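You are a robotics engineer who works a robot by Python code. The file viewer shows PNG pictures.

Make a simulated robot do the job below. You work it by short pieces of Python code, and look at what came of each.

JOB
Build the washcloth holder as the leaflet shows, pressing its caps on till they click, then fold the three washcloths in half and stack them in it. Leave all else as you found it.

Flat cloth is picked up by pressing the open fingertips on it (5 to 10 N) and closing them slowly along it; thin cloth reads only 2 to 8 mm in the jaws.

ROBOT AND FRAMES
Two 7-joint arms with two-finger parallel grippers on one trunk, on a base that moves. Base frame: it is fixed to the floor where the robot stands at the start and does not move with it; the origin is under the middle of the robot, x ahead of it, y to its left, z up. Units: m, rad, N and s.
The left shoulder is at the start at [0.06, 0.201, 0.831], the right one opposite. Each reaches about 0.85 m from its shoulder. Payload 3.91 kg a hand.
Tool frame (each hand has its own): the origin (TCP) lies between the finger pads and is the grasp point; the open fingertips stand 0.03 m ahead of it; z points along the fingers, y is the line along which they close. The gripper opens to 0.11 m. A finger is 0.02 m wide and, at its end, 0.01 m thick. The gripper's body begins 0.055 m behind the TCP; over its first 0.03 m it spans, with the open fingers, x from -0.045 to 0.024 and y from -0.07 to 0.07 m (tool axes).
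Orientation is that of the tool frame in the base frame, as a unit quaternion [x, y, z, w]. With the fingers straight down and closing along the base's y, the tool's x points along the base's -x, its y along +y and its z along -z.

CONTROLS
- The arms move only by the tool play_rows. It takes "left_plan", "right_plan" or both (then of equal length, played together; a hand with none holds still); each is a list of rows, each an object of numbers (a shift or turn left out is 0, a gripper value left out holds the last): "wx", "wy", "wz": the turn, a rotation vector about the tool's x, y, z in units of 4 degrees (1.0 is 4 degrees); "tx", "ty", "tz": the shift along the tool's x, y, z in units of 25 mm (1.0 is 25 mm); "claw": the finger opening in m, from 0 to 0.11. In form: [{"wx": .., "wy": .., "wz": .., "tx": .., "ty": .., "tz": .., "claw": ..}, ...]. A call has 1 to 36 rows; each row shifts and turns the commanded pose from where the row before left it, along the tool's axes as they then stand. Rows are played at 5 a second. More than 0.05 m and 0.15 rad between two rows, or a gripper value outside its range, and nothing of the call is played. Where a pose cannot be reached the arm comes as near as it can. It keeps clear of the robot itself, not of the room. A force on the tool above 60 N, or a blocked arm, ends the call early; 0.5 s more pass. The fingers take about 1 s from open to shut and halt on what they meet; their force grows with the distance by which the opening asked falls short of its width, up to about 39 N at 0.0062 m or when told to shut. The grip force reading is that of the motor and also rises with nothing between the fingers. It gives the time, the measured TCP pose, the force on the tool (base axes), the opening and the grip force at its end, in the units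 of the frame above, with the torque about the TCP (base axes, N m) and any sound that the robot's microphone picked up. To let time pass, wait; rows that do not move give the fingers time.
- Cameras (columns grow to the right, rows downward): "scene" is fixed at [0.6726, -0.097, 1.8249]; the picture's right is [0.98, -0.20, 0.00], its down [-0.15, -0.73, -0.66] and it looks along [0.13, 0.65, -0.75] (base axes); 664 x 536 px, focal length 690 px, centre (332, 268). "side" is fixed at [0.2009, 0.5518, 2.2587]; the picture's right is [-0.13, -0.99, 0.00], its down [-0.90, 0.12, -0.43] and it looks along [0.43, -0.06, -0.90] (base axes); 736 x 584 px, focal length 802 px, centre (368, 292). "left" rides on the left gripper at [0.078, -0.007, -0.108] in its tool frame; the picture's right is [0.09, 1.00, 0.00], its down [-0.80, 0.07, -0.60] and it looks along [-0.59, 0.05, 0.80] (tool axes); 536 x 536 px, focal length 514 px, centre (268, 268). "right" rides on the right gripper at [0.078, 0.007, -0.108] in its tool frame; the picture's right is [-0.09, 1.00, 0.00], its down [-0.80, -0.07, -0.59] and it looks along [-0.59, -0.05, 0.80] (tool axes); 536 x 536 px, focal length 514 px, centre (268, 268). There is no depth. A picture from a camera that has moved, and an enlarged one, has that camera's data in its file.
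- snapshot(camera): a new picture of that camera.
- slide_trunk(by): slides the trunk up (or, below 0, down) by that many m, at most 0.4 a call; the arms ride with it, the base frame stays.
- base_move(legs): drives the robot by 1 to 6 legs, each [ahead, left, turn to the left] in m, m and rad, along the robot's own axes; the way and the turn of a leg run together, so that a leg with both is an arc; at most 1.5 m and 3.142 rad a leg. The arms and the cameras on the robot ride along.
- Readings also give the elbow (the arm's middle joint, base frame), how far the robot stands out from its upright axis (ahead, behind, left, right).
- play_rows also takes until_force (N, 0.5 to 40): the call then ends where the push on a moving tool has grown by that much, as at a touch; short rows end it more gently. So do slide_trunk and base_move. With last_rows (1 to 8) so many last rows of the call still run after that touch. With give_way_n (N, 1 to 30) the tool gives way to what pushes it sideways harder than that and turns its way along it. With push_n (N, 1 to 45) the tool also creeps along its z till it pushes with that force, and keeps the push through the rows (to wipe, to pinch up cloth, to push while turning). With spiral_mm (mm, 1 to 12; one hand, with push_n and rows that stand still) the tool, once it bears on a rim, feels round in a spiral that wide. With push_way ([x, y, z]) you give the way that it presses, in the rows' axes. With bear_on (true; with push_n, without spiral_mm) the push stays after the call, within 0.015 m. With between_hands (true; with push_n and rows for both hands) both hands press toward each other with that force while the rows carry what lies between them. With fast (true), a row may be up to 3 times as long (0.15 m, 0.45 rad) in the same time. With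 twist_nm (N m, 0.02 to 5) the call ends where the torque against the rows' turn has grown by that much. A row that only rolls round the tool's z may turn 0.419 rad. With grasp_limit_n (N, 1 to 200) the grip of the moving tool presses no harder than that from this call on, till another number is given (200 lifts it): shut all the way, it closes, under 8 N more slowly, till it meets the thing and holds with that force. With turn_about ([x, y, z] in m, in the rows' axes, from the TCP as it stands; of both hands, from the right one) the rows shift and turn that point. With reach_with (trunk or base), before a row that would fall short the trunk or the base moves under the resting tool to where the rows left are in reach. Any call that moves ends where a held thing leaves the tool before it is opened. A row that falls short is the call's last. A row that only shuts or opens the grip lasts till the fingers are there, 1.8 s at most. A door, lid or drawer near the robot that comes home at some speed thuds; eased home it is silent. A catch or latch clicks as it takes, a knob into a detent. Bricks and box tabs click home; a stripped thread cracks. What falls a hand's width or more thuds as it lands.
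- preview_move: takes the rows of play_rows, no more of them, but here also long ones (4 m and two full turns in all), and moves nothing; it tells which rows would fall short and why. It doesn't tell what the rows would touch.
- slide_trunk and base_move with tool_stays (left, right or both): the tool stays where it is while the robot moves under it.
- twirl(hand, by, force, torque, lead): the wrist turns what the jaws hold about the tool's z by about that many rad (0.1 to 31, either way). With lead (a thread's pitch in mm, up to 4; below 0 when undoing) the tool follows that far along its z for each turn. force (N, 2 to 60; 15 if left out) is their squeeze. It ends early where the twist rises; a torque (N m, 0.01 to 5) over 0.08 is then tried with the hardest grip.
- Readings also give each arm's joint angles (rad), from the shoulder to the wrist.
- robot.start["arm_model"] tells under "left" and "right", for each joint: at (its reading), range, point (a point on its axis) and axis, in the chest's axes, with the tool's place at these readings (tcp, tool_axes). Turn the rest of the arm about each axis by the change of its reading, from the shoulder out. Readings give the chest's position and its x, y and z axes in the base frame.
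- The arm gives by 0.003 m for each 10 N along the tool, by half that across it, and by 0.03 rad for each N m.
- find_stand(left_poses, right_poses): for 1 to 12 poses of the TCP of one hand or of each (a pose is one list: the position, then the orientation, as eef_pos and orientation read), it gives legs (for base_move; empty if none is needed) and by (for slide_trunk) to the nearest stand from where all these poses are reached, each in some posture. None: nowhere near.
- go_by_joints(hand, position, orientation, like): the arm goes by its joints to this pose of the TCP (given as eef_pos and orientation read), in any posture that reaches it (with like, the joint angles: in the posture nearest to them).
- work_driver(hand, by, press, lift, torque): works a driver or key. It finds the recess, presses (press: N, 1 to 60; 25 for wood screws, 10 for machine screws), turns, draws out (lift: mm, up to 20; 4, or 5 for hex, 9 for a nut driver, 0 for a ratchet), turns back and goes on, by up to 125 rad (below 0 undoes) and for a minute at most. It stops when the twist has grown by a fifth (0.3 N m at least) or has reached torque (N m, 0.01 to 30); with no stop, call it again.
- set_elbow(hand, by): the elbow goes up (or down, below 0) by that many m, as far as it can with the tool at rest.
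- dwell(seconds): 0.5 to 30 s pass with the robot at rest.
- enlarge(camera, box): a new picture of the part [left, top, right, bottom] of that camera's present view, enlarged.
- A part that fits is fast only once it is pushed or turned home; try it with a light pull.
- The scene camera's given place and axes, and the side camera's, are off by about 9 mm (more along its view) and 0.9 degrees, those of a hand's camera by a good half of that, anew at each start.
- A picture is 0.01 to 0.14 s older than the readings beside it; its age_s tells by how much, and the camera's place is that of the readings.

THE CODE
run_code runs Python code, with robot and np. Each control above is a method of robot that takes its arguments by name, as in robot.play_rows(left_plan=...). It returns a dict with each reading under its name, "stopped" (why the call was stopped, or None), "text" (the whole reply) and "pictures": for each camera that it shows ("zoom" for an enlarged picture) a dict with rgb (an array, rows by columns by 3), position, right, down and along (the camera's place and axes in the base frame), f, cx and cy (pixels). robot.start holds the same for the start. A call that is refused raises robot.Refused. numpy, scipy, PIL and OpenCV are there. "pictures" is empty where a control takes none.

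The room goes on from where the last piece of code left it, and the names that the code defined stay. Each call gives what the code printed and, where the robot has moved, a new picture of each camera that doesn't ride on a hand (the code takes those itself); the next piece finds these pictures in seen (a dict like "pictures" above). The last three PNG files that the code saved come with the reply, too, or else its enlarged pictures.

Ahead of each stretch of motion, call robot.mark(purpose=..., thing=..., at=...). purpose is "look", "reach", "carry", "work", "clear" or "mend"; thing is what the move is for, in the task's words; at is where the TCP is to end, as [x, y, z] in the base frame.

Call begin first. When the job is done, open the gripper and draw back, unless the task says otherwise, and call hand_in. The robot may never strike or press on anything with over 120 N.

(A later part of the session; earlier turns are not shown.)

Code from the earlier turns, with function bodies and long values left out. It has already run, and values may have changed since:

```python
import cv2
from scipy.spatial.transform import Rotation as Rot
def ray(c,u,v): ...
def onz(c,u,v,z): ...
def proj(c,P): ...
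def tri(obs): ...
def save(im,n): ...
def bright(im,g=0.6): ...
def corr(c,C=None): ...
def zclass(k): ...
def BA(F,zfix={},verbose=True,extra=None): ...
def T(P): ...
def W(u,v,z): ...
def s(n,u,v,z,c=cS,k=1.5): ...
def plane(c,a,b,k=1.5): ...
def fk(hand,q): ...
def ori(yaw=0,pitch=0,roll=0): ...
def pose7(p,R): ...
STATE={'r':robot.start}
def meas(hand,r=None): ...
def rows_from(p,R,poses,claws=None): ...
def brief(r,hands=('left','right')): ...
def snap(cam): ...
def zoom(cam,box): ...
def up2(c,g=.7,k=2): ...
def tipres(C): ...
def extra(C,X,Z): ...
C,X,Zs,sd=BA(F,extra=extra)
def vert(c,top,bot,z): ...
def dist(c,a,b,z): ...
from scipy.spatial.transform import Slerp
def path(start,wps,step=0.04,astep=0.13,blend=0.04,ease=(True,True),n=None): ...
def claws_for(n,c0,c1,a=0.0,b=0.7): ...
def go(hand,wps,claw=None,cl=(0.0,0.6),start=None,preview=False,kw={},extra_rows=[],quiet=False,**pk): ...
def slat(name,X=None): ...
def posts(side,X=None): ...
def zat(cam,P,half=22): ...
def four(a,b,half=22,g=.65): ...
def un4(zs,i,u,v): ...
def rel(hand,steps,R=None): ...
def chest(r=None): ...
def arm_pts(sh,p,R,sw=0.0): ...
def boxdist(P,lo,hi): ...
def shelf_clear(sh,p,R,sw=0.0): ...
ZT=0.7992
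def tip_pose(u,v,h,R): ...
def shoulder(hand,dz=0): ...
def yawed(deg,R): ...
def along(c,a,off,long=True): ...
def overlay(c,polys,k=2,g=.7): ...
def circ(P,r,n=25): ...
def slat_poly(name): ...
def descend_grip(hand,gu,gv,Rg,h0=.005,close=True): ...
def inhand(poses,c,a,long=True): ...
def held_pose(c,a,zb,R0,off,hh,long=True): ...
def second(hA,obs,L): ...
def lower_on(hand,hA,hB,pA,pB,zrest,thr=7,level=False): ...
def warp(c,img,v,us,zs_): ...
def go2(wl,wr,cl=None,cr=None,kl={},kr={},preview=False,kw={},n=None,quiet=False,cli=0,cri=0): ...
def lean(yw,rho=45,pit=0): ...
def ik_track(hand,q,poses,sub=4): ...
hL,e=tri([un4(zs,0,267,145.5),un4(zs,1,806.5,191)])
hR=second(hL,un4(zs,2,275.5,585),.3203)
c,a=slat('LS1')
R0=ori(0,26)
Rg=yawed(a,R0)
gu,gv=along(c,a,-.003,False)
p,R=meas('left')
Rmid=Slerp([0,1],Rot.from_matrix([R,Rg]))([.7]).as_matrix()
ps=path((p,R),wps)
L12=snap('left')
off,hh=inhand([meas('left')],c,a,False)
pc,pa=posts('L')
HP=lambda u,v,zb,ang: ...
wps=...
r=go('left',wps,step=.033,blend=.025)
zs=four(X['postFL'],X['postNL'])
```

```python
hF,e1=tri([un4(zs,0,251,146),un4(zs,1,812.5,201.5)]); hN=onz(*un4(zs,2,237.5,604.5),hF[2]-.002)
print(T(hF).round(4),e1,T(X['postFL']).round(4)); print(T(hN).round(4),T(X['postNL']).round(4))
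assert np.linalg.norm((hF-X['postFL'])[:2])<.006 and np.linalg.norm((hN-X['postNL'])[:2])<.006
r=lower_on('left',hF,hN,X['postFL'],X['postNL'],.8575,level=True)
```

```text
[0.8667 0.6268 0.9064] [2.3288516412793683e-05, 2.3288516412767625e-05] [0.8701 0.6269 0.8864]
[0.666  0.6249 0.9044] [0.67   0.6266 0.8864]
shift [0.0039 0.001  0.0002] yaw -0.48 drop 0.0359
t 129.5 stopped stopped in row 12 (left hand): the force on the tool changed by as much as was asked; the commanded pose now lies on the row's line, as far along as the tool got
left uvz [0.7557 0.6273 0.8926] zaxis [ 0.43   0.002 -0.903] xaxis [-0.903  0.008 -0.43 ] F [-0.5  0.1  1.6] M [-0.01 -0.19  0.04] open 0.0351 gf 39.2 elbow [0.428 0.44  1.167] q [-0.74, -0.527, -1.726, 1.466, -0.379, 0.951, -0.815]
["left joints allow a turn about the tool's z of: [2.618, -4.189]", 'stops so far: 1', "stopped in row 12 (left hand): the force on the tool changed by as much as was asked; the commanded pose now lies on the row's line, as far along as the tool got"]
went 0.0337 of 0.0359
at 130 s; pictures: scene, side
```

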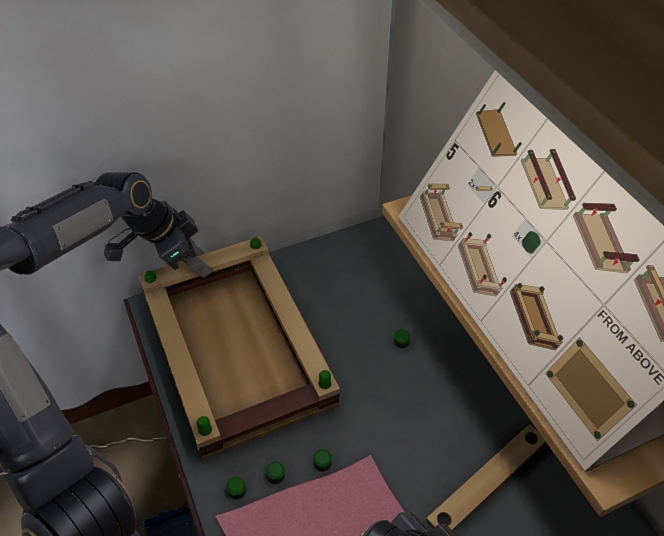

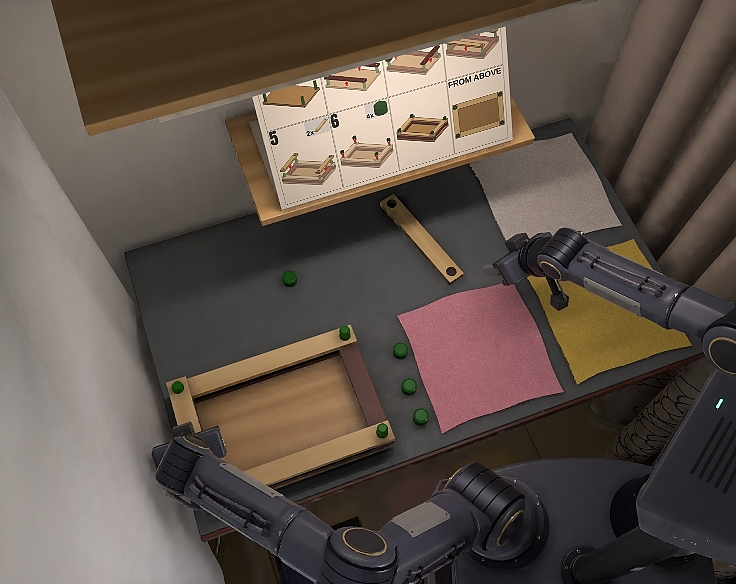

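```python
p,R=meas('left')
robot.mark(purpose='clear',thing='first light short slat',at=list(map(float,W(.79,.57,.96))))
r=robot.play_rows(left_plan=[dict(claw=0.048)]); STATE['r']=r
c,a=slat('LS2'); R0=ori(0,30); Rg=yawed(a,R0); gu,gv=along(c,a,-.003,False)
robot.mark(purpose='reach',thing='second light short slat',at=list(map(float,tip_pose(gu,gv,.003,Rg)[0])))
wl=[(p+W(-.005,-.002,.04),R),(W(.79,.57,.96),ori(-5,20))]
wr=[tip_pose(gu-.03,gv-.012,.045,Rg),tip_pose(gu,gv,.022,Rg)]
print([shelf_clear(shoulder('right'),p_,R_) for p_,R_ in path(meas('right'),wr)])
rr=go2(wl,wr,preview=True); assert 'every row' in rr['text']
r=go2(wl,wr,kr=dict(step=.03))
R3=snap('right'); save(overlay(R3,slat_poly('LS2')),'a.png')
zs=four(X['postFL']-[0,0,.015],X['postNL']-[0,0,.015],half=26)
```

```text
[(0.495, 0.168), (0.512, 0.151), (0.537, 0.128), (0.563, 0.105), (0.589, 0.085), (0.609, 0.073), (0.622, 0.068), (0.628, 0.066)]
8 every row is in reach
t 132.8 stopped None
left uvz [0.7906 0.5695 0.961 ] zaxis [ 0.346 -0.002 -0.938] xaxis [-0.935  0.08  -0.345] F [ 0.3 -1.7  0. ] M [-0.01 -0.05  0.01] open 0.0478 gf 0.0 elbow [0.459 0.396 1.205] q [-0.721, -0.328, -1.602, 1.443, -0.326, 1.112, -0.735]
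right uvz [1.0279 0.0735 0.8508] zaxis [ 0.48   0.139 -0.866] xaxis [-0.831 -0.242 -0.5  ] F [-0.1 -0.8 -0.3] M [0.   0.01 0.  ] open 0.054 gf 0.0 elbow [ 0.648 -0.085  1.072] q [-0.714, 1.375, -0.03, 0.552, -0.333, 0.93, 0.188]
["left joints allow a turn about the tool's z of: [2.793, -4.014]", "right joints allow a turn about the tool's z of: [2.967, -3.316]", 'stops so far: 1']
at 133 s; pictures: scene, side, a.png, b.png
```

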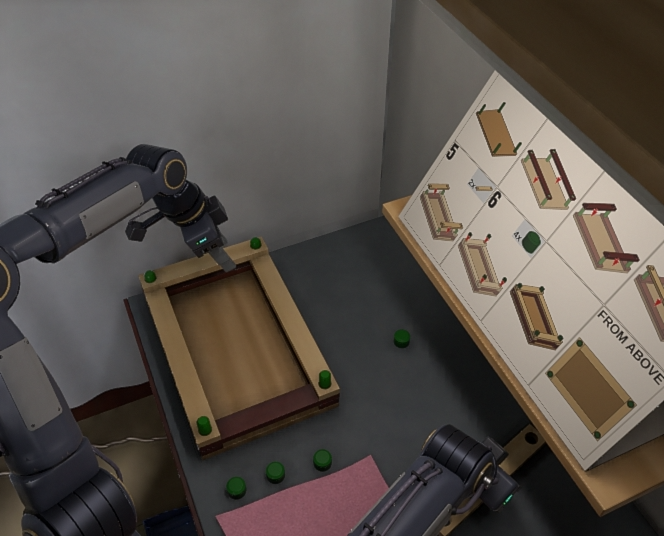

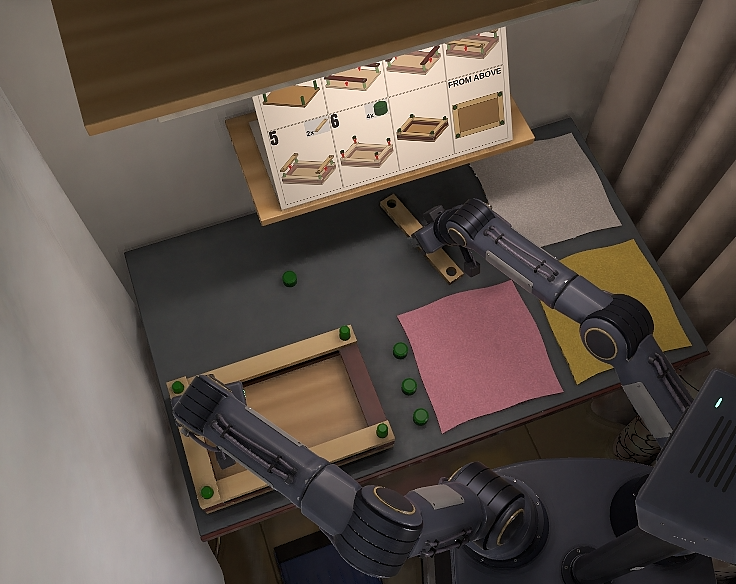

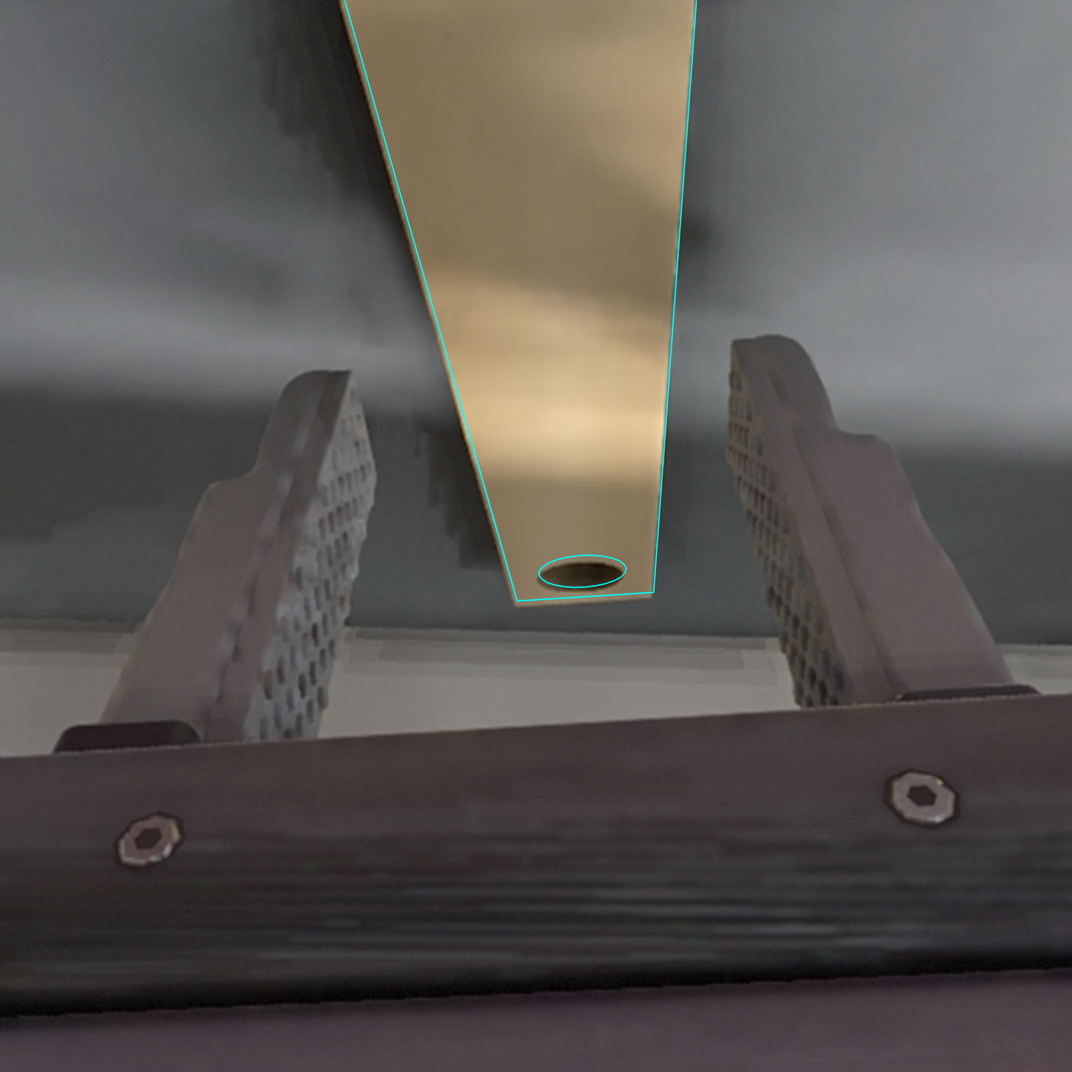

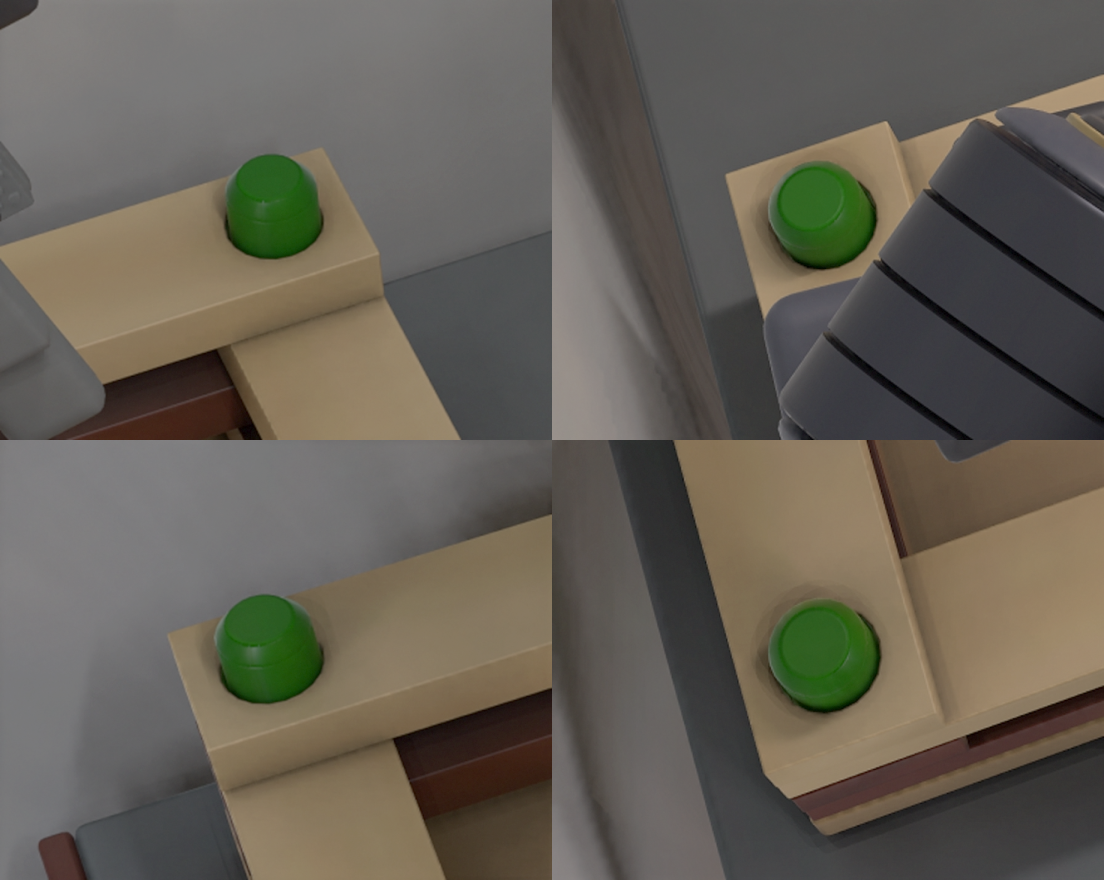

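```python
a1=tri([un4(zs,0,269,179),un4(zs,1,811,198)]); a2=tri([un4(zs,2,260,620),un4(zs,3,813,642)])
print(T(a1[0]).round(4),T(X['postFL']).round(4),T(a2[0]).round(4),T(X['postNL']).round(4))
X['postFL'],X['postNL']=a1[0],a2[0]
r=go('right',[tip_pose(gu,gv,.003,Rg)],step=0.015,extra_rows=[dict(claw=0.0),dict()])
assert r['right_opening']>.03
off,hh=inhand([meas('right')],c,a,False); print(off,hh)
pc,pa=posts('R')
HP=lambda u,v,zb,ang: held_pose((u,v),ang,zb,R0,off,hh,False)
robot.mark(purpose='carry',thing='second light short slat',at=list(map(float,HP(pc[0],pc[1],.856,pa)[0])))
wps=[HP(c[0]-.01,c[1],.825,a),HP(.94,.12,.905,a*.6),HP(pc[0]+.003,pc[1]-.01,.91,pa),HP(pc[0],pc[1],.893,pa)]
ps=path(meas('right'),wps,step=.033,blend=.025); print([shelf_clear(shoulder('right'),p_,R_) for p_,R_ in ps])
r=go('right',wps,step=.033,blend=.025)
zs=four(X['postFR'],X['postNR'])
```

```text
[0.8703 0.6275 0.8844] [0.8701 0.6269 0.8864] [0.67   0.6274 0.8847] [0.67   0.6266 0.8864]
t 135.2 stopped None
right uvz [1.0293 0.0714 0.8351] zaxis [ 0.481  0.137 -0.866] xaxis [-0.832 -0.241 -0.5  ] F [-0.5 -0.3  0.3] M [-0.03  0.12  0.01] open 0.0349 gf 39.0 elbow [ 0.644 -0.09   1.066] q [-0.709, 1.389, -0.035, 0.576, -0.335, 0.892, 0.195]
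["right joints allow a turn about the tool's z of: [2.967, -3.316]", 'stops so far: 1']
-0.0017241937873788667 0.00991744873708611
[(0.623, 0.073), (0.618, 0.069), (0.606, 0.08), (0.595, 0.097), (0.586, 0.118), (0.579, 0.14), (0.574, 0.162), (0.571, 0.184), (0.57, 0.205), (0.572, 0.226), (0.575, 0.248), (0.58, 0.269), (0.586, 0.29), (0.593, 0.307), (0.595, 0.312), (0.596, 0.314)]
t 139.6 stopped None
right uvz [0.751  0.3074 0.9268] zaxis [ 0.503  0.003 -0.864] xaxis [-0.864 -0.007 -0.503] F [-0.7  0.2 -1.1] M [-0.05 -0.02 -0.01] open 0.0351 gf 37.8 elbow [0.471 0.049 1.15 ] q [-1.442, 1.213, -0.215, 0.859, -0.349, 1.143, 1.093]
["right joints allow a turn about the tool's z of: [2.094, -4.363]", 'stops so far: 1']
at 140 s; pictures: scene, side, b.png
```

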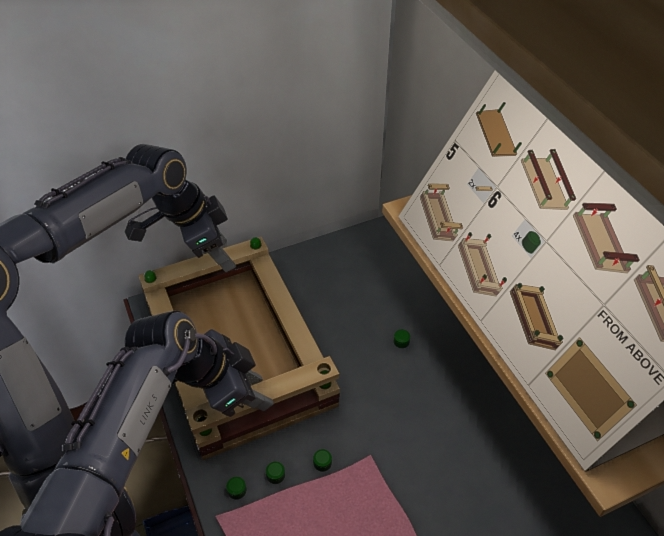

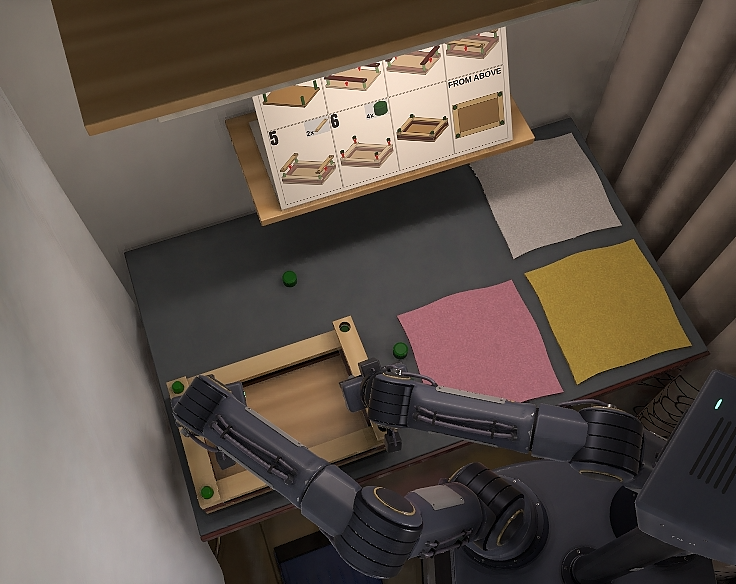

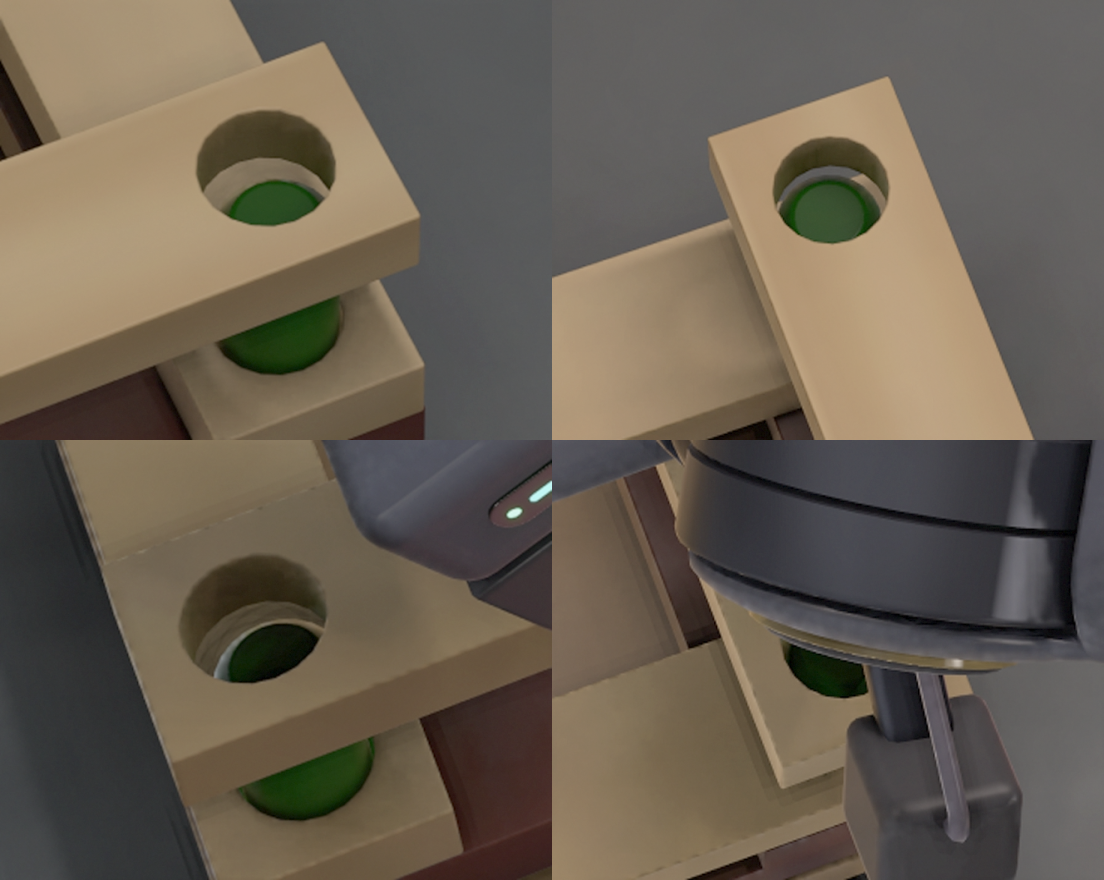

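```python
hF,e1=tri([un4(zs,0,266,168),un4(zs,1,831.5,190)]); hN,e2=tri([un4(zs,2,253,618.5),un4(zs,3,840,638)])
print(T(hF).round(4),e1,T(X['postFR']).round(4)); print(T(hN).round(4),e2,T(X['postNR']).round(4))
assert np.linalg.norm((hF-X['postFR'])[:2])<.005 and np.linalg.norm((hN-X['postNR'])[:2])<.005
r=lower_on('right',hF,hN,X['postFR'],X['postNR'],.8585)
```

```text
[0.8695 0.3069 0.9007] [3.443379912680275e-05, 3.4433799126842634e-05] [0.8709 0.307  0.8854]
[0.669  0.3056 0.9022] [0.00034929675901376755, 0.0003492967590138708] [0.6703 0.3068 0.8858]
shift [0.0014 0.0007 0.    ] yaw -0.3 drop 0.031
t 142.5 stopped stopped in row 11 (right hand): the force on the tool changed by as much as was asked; the commanded pose now lies on the row's line, as far along as the tool got
right uvz [0.7536 0.3066 0.8962] zaxis [ 0.506 -0.003 -0.862] xaxis [-0.862 -0.    -0.506] F [-0.7 -0.1  0.8] M [ 0.05 -0.15  0.03] open 0.0351 gf 38.4 elbow [0.473 0.057 1.144] q [-1.445, 1.246, -0.223, 0.901, -0.354, 1.077, 1.131]
["right joints allow a turn about the tool's z of: [2.094, -4.363]", 'stops so far: 1', "stopped in row 11 (right hand): the force on the tool changed by as much as was asked; the commanded pose now lies on the row's line, as far along as the tool got"]
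went 0.0306 of 0.031
at 143 s; pictures: scene, side
```

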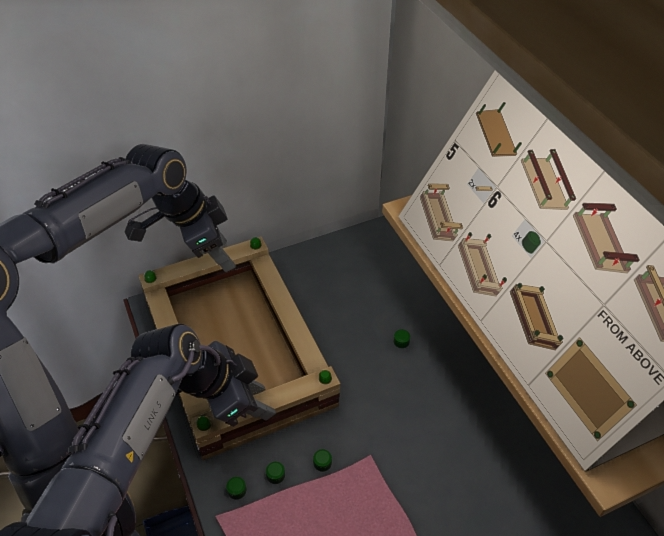

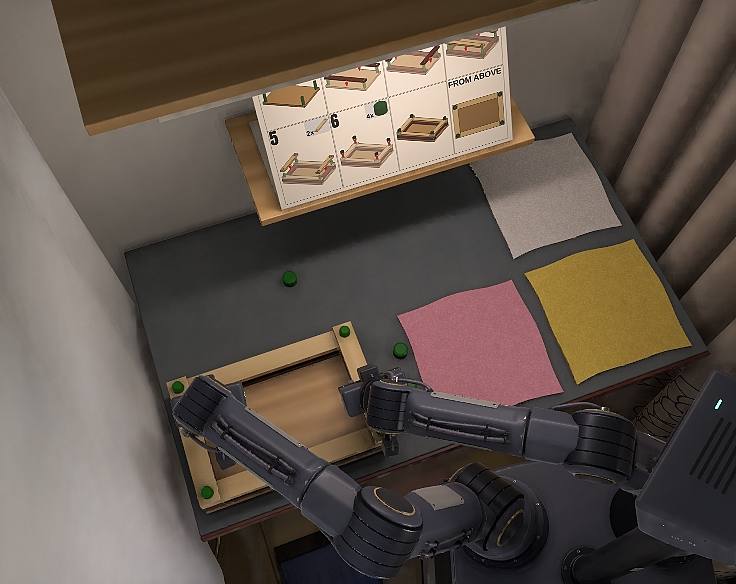

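```python
ims=[];ZC={}
for k in ('cap1','cap2','cap3','cap4'):
    z=zat('scene',X[k],18); ZC[k]=z; ims.append(cv2.resize(overlay(z,[circ(X[k],.0112)],k=1,g=.55),(552,440),interpolation=cv2.INTER_AREA))
save(np.vstack([np.hstack(ims[:2]),np.hstack(ims[2:])]),'b.png')
p,R=meas('right'); cp3=T(X['cap3']); Rg=ori(0,0)
robot.mark(purpose='clear',thing='second light short slat',at=list(map(float,p+W(-.005,-.002,.04))))
r=robot.play_rows(right_plan=[dict(claw=0.05)]); STATE['r']=r
robot.mark(purpose='reach',thing='first cap',at=list(map(float,tip_pose(cp3[0],cp3[1],.005,Rg)[0])))
wr=[(p+W(-.005,-.002,.04),R),tip_pose(cp3[0]+.012,cp3[1],.10,ori(0,8)),tip_pose(cp3[0],cp3[1],.03,Rg)]
rr=go('right',wr,preview=True); assert 'every row' in rr['text']
r=go('right',wr,step=.035,blend=.03)
R4=snap('right'); save(overlay(R4,[circ(X[k],.0112) for k in ('cap1','cap2','cap3')]),'a.png')
```

```text
9 every row is in reach
t 145.6 stopped None
right uvz [0.685  0.2216 0.8573] zaxis [-0.002  0.    -1.   ] xaxis [-1.    -0.004  0.002] F [0.4 0.  0.2] M [-0.   -0.01  0.02] open 0.0501 gf 0.0 elbow [ 0.512 -0.014  1.181] q [-1.229, 1.073, -0.031, 1.208, -0.101, 1.189, 0.929]
["right joints allow a turn about the tool's z of: [2.443, -4.363]", 'stops so far: 1']
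at 146 s; pictures: scene, side, b.png, a.png
```

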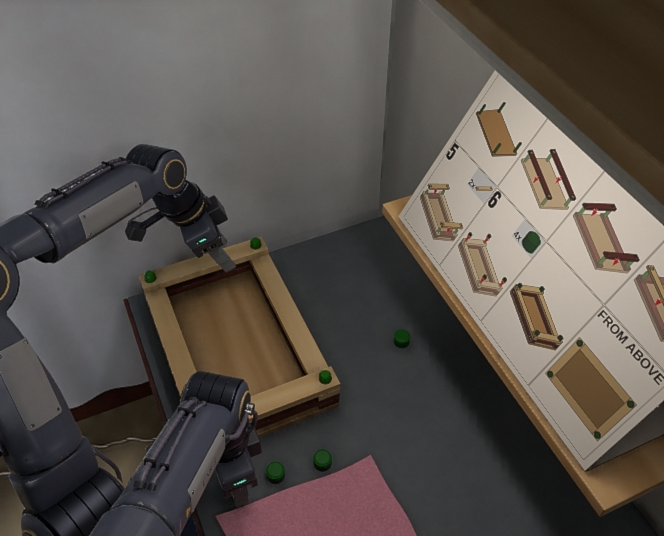

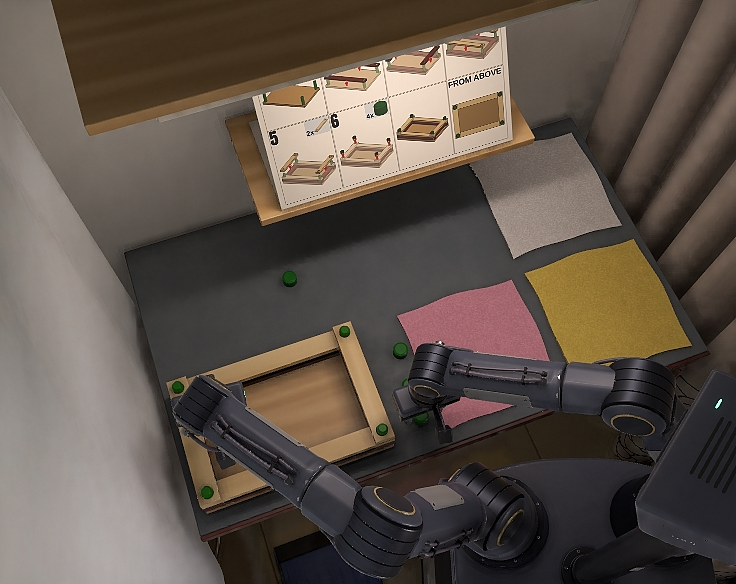

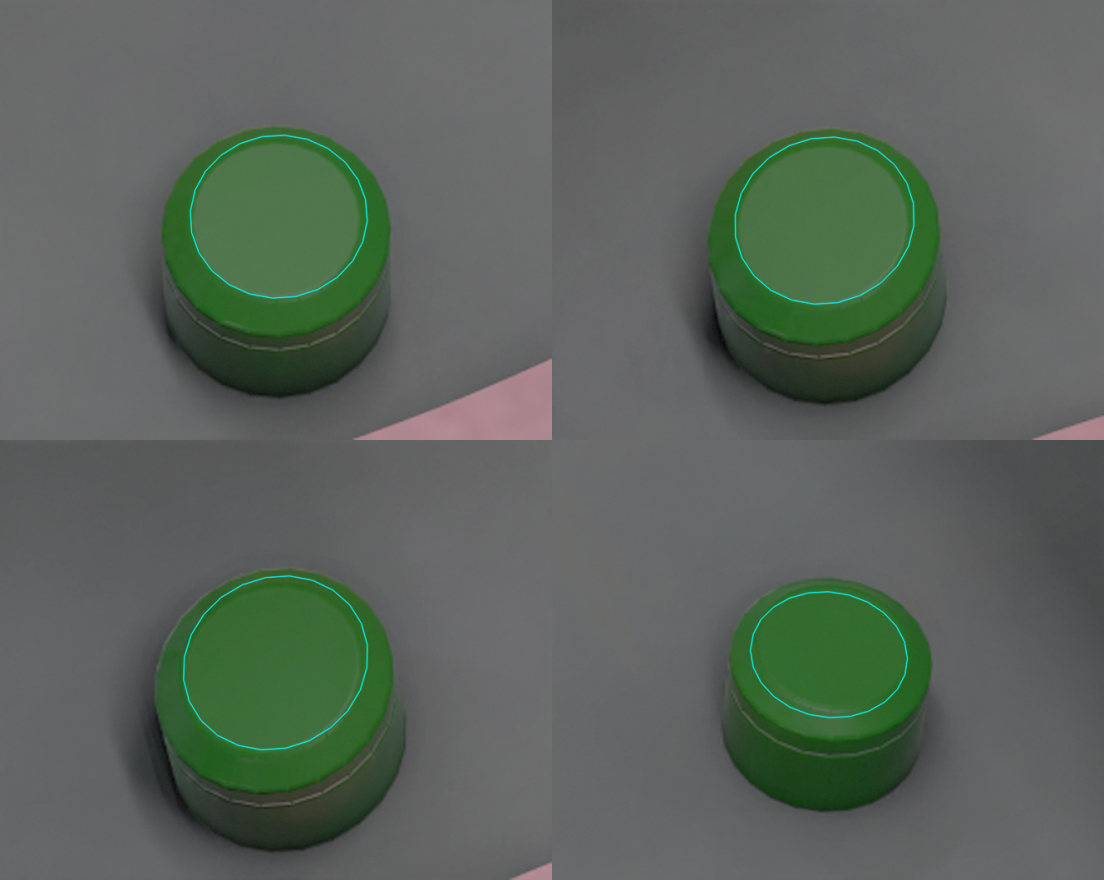

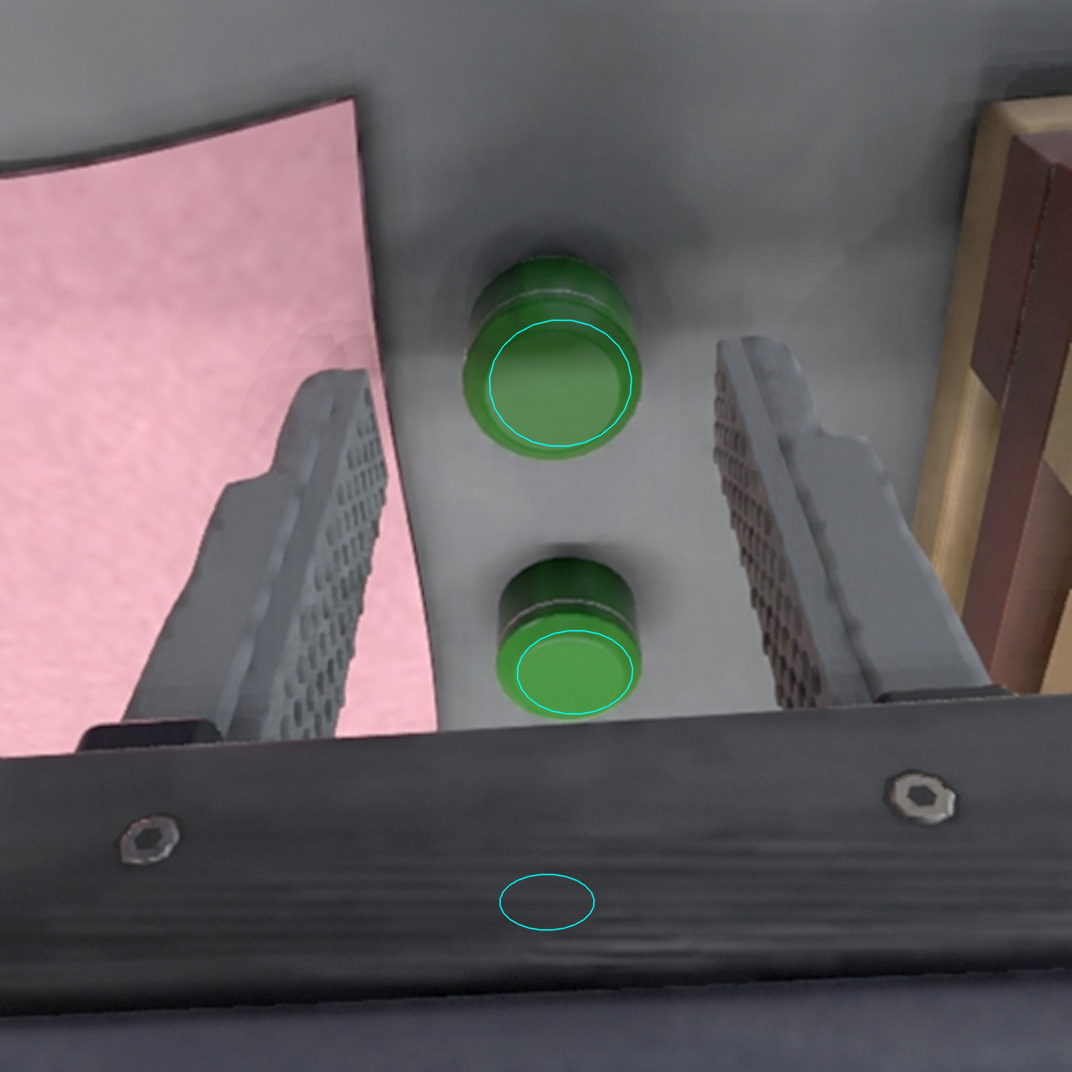

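```python
zp=zat('side',X['postNR'],18); save(overlay(zp,[circ(X['postNR'],.0062)],k=1),'a.png')
cp3=T(X['cap3'])+[0,-.0005,0]
r=go('right',[tip_pose(cp3[0],cp3[1],.005,Rg)],step=0.015,extra_rows=[dict(claw=0.0),dict()])
assert r['right_opening']>.02
p,R=meas('right'); du=T(p+.03*R[:,2])[0]-cp3[0]; hh=(p+.03*R[:,2])[2]-ZT; print(du,hh)
CP=lambda u,v,zb,R=Rg: (W(u+du,v,zb+hh)-.03*R[:,2],R)
pn=T(X['postNR'])
robot.mark(purpose='carry',thing='first cap',at=list(map(float,CP(pn[0],pn[1],.871)[0])))
r=go('right',[CP(cp3[0]-.003,cp3[1]+.005,.9),CP(pn[0],pn[1]-.003,.902),CP(pn[0],pn[1],.891)],step=.035,blend=.025)
R5=snap('right'); 
zs=[zat('scene',X['postNR'],22),zat('side',X['postNR'],22)]
pp=X['postNR']
ims=[cv2.resize(overlay(z,[circ(pp,.0098),circ([pp[0],pp[1],.891],.0146),circ([pp[0],pp[1],.8705],.0108)],k=1),(552,440)) for z in zs]
save(np.hstack(ims),'b.png'); save(overlay(R5,[circ([pp[0],pp[1],.891],.0146),circ([pp[0],pp[1],.9105],.0108),circ([pp[0],pp[1],.8705],.0108)]),'c.png')
```

```text
t 147.6 stopped None
right uvz [0.6883 0.2221 0.8349] zaxis [ 0.001  0.006 -1.   ] xaxis [-1.     0.004 -0.001] F [-0.9  0.1 -0.7] M [0.01 0.01 0.01] open 0.028 gf 39.1 elbow [ 0.519 -0.007  1.172] q [-1.22, 1.105, -0.035, 1.229, -0.101, 1.133, 0.932]
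["right joints allow a turn about the tool's z of: [2.443, -4.363]", 'stops so far: 1']
0.001411230457921131 0.005700540273378296
t 149.6 stopped None
right uvz [0.6715 0.3076 0.9266] zaxis [-0.002 -0.004 -1.   ] xaxis [-1.    -0.002  0.002] F [-0.2 -0.3  0. ] M [ 0.01 -0.   -0.03] open 0.028 gf 38.6 elbow [0.503 0.041 1.135] q [-1.332, 1.257, -0.007, 0.67, -0.073, 1.559, 1.009]
["right joints allow a turn about the tool's z of: [2.094, -4.189]", 'stops so far: 1']
at 150 s; pictures: scene, side, a.png, b.png, c.png
```

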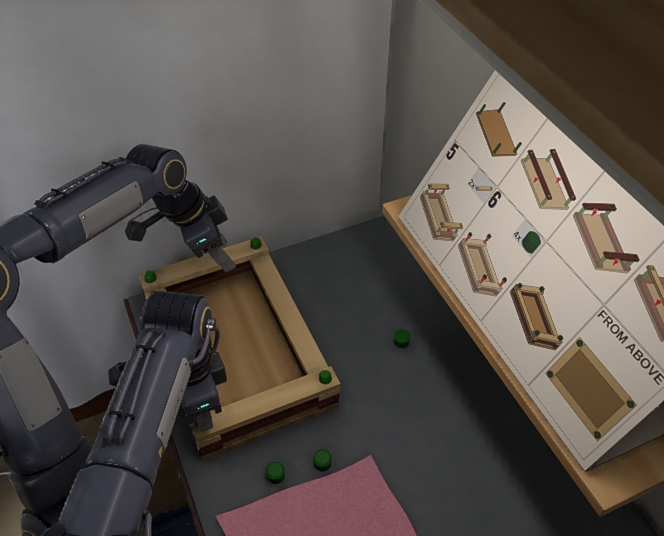

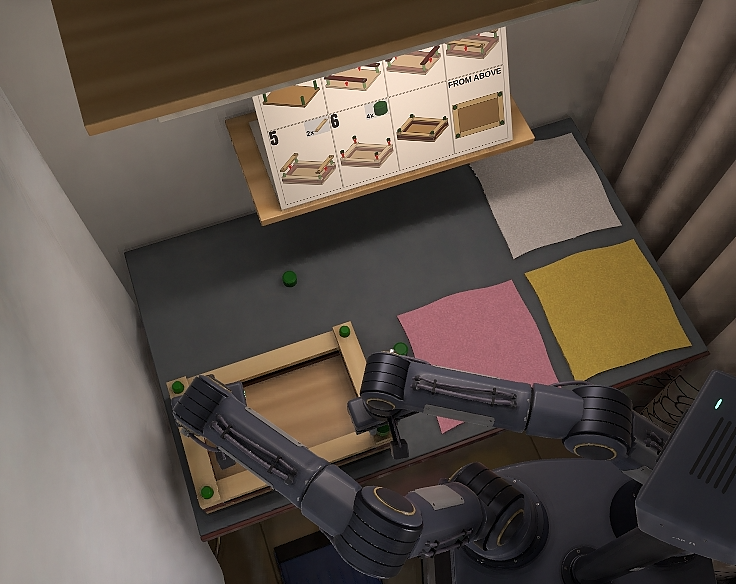

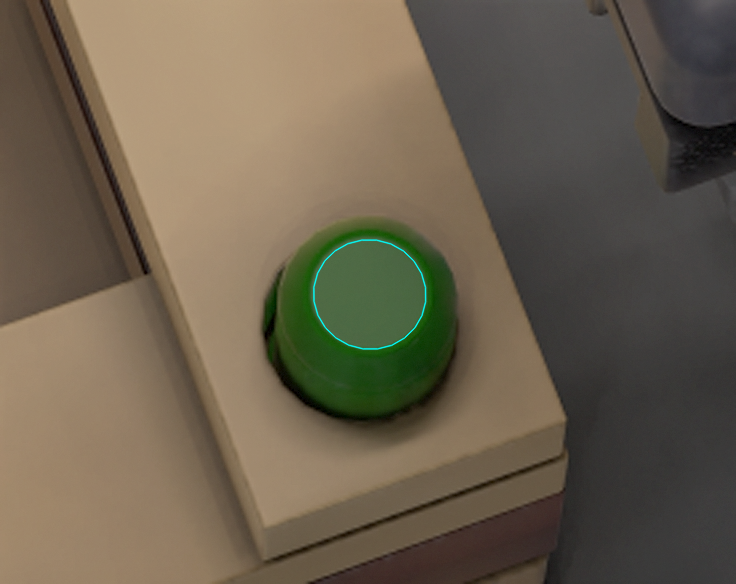

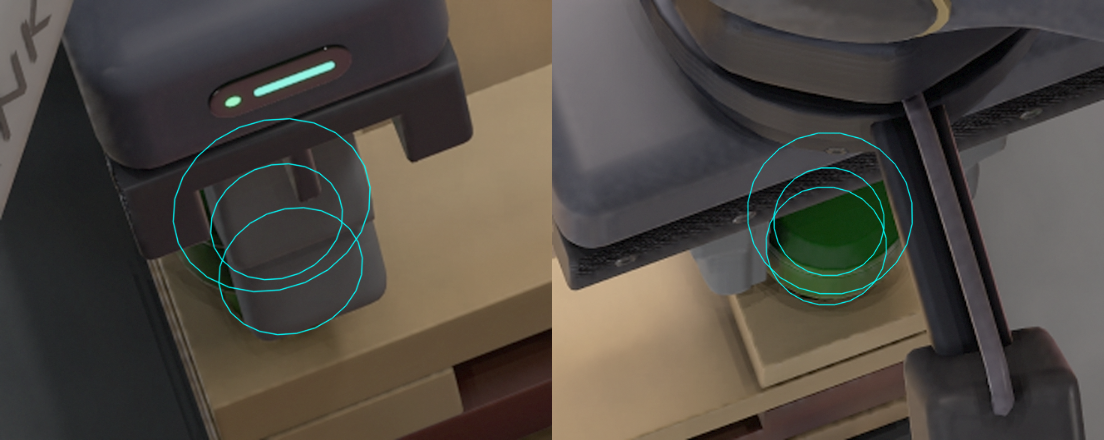

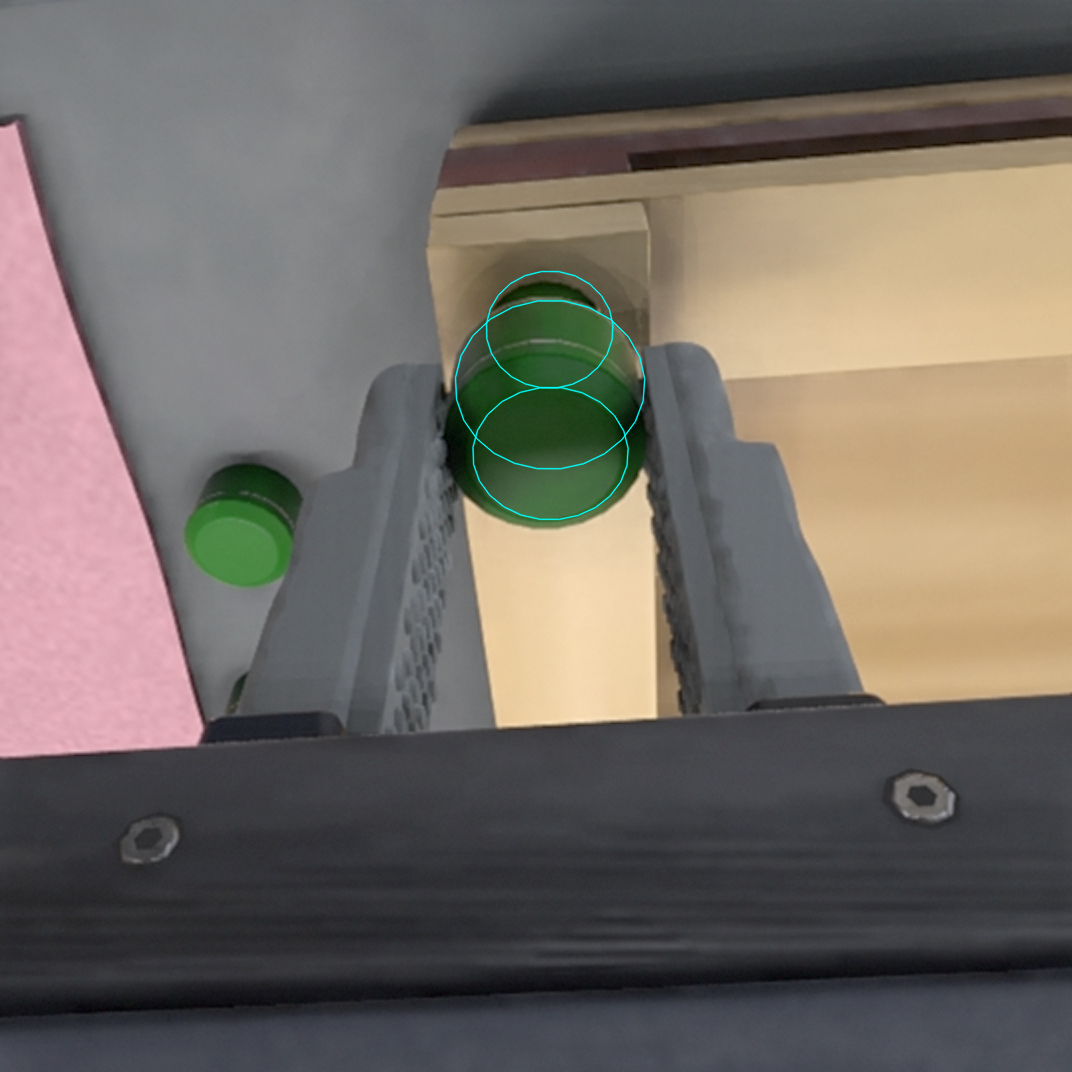

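```python
robot.mark(purpose='work',thing='first cap',at=list(map(float,CP(pn[0],pn[1],.871)[0])))
def capz(hand): 
    p,R=meas(hand); return round((p+.03*R[:,2])[2]-hh,4)
r=robot.play_rows(right_plan=rel('right',[(.0007,-.0005,-.003)]+[(0,0,-.003)]*8),until_force=8); brief(r,('right',)); print('cap bottom',capz('right'))
```

```text
t 151.9 stopped stopped in row 9 (right hand): the force on the tool changed by as much as was asked; the commanded pose now lies on the row's line, as far along as the tool got
right uvz [0.6714 0.308  0.9085] zaxis [-0.003 -0.006 -1.   ] xaxis [-1.    -0.002  0.003] F [-1.7  1.6 -2.8] M [-0.07 -0.06 -0.03] open 0.028 gf 39.4 elbow [0.505 0.044 1.138] q [-1.328, 1.26, -0.009, 0.721, -0.075, 1.506, 1.009]
["right joints allow a turn about the tool's z of: [2.094, -4.189]", 'heard: snap', 'stops so far: 1', "stopped in row 9 (right hand): the force on the tool changed by as much as was asked; the commanded pose now lies on the row's line, as far along as the tool got"]
cap bottom 0.8728
at 152 s; pictures: scene, side
```

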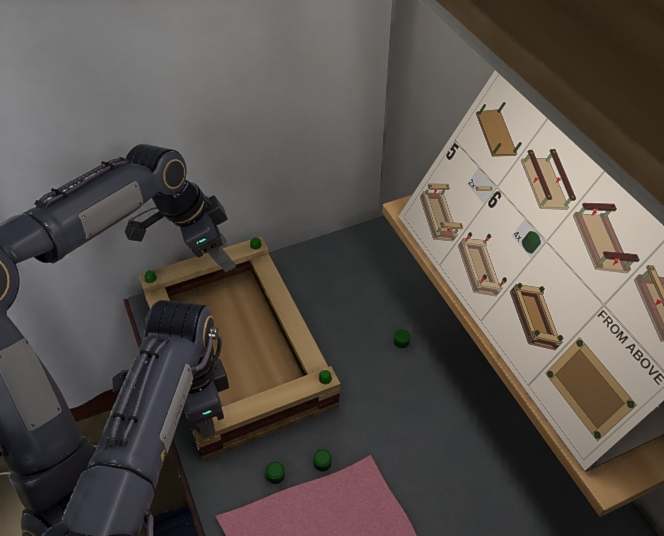

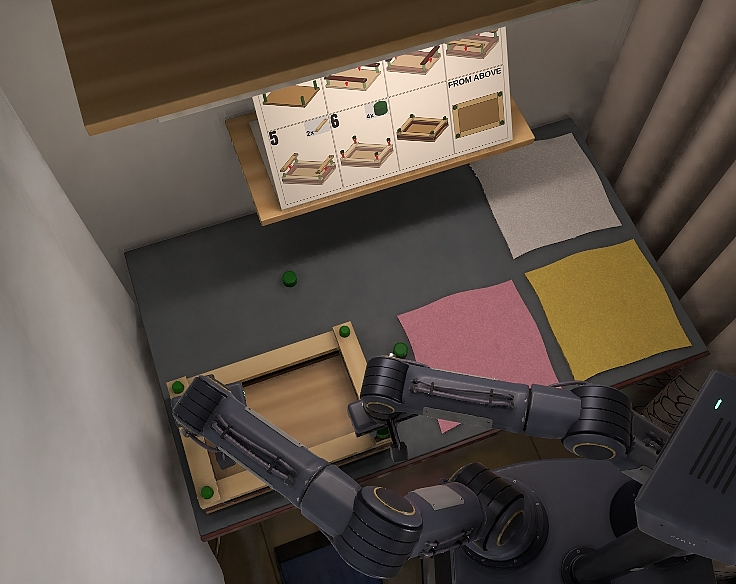

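```python
r=robot.play_rows(right_plan=[dict()]*5,push_n=20); brief(r,('right',)); print('cap bottom',capz('right'))
R6=snap('right'); save(up2(R6),'a.png')
```

```text
t 153.0 stopped None
right uvz [0.6713 0.3078 0.9084] zaxis [-0.002  0.004 -1.   ] xaxis [-1.    -0.004  0.002] F [-0.9  1.1 18.7] M [-0.06  0.09 -0.04] open 0.028 gf 39.1 elbow [0.506 0.041 1.137] q [-1.326, 1.257, -0.007, 0.73, -0.075, 1.492, 1.009]
["right joints allow a turn about the tool's z of: [2.094, -4.189]", 'stops so far: 1']
cap bottom 0.8727
at 153 s; pictures: scene, side, a.png
```

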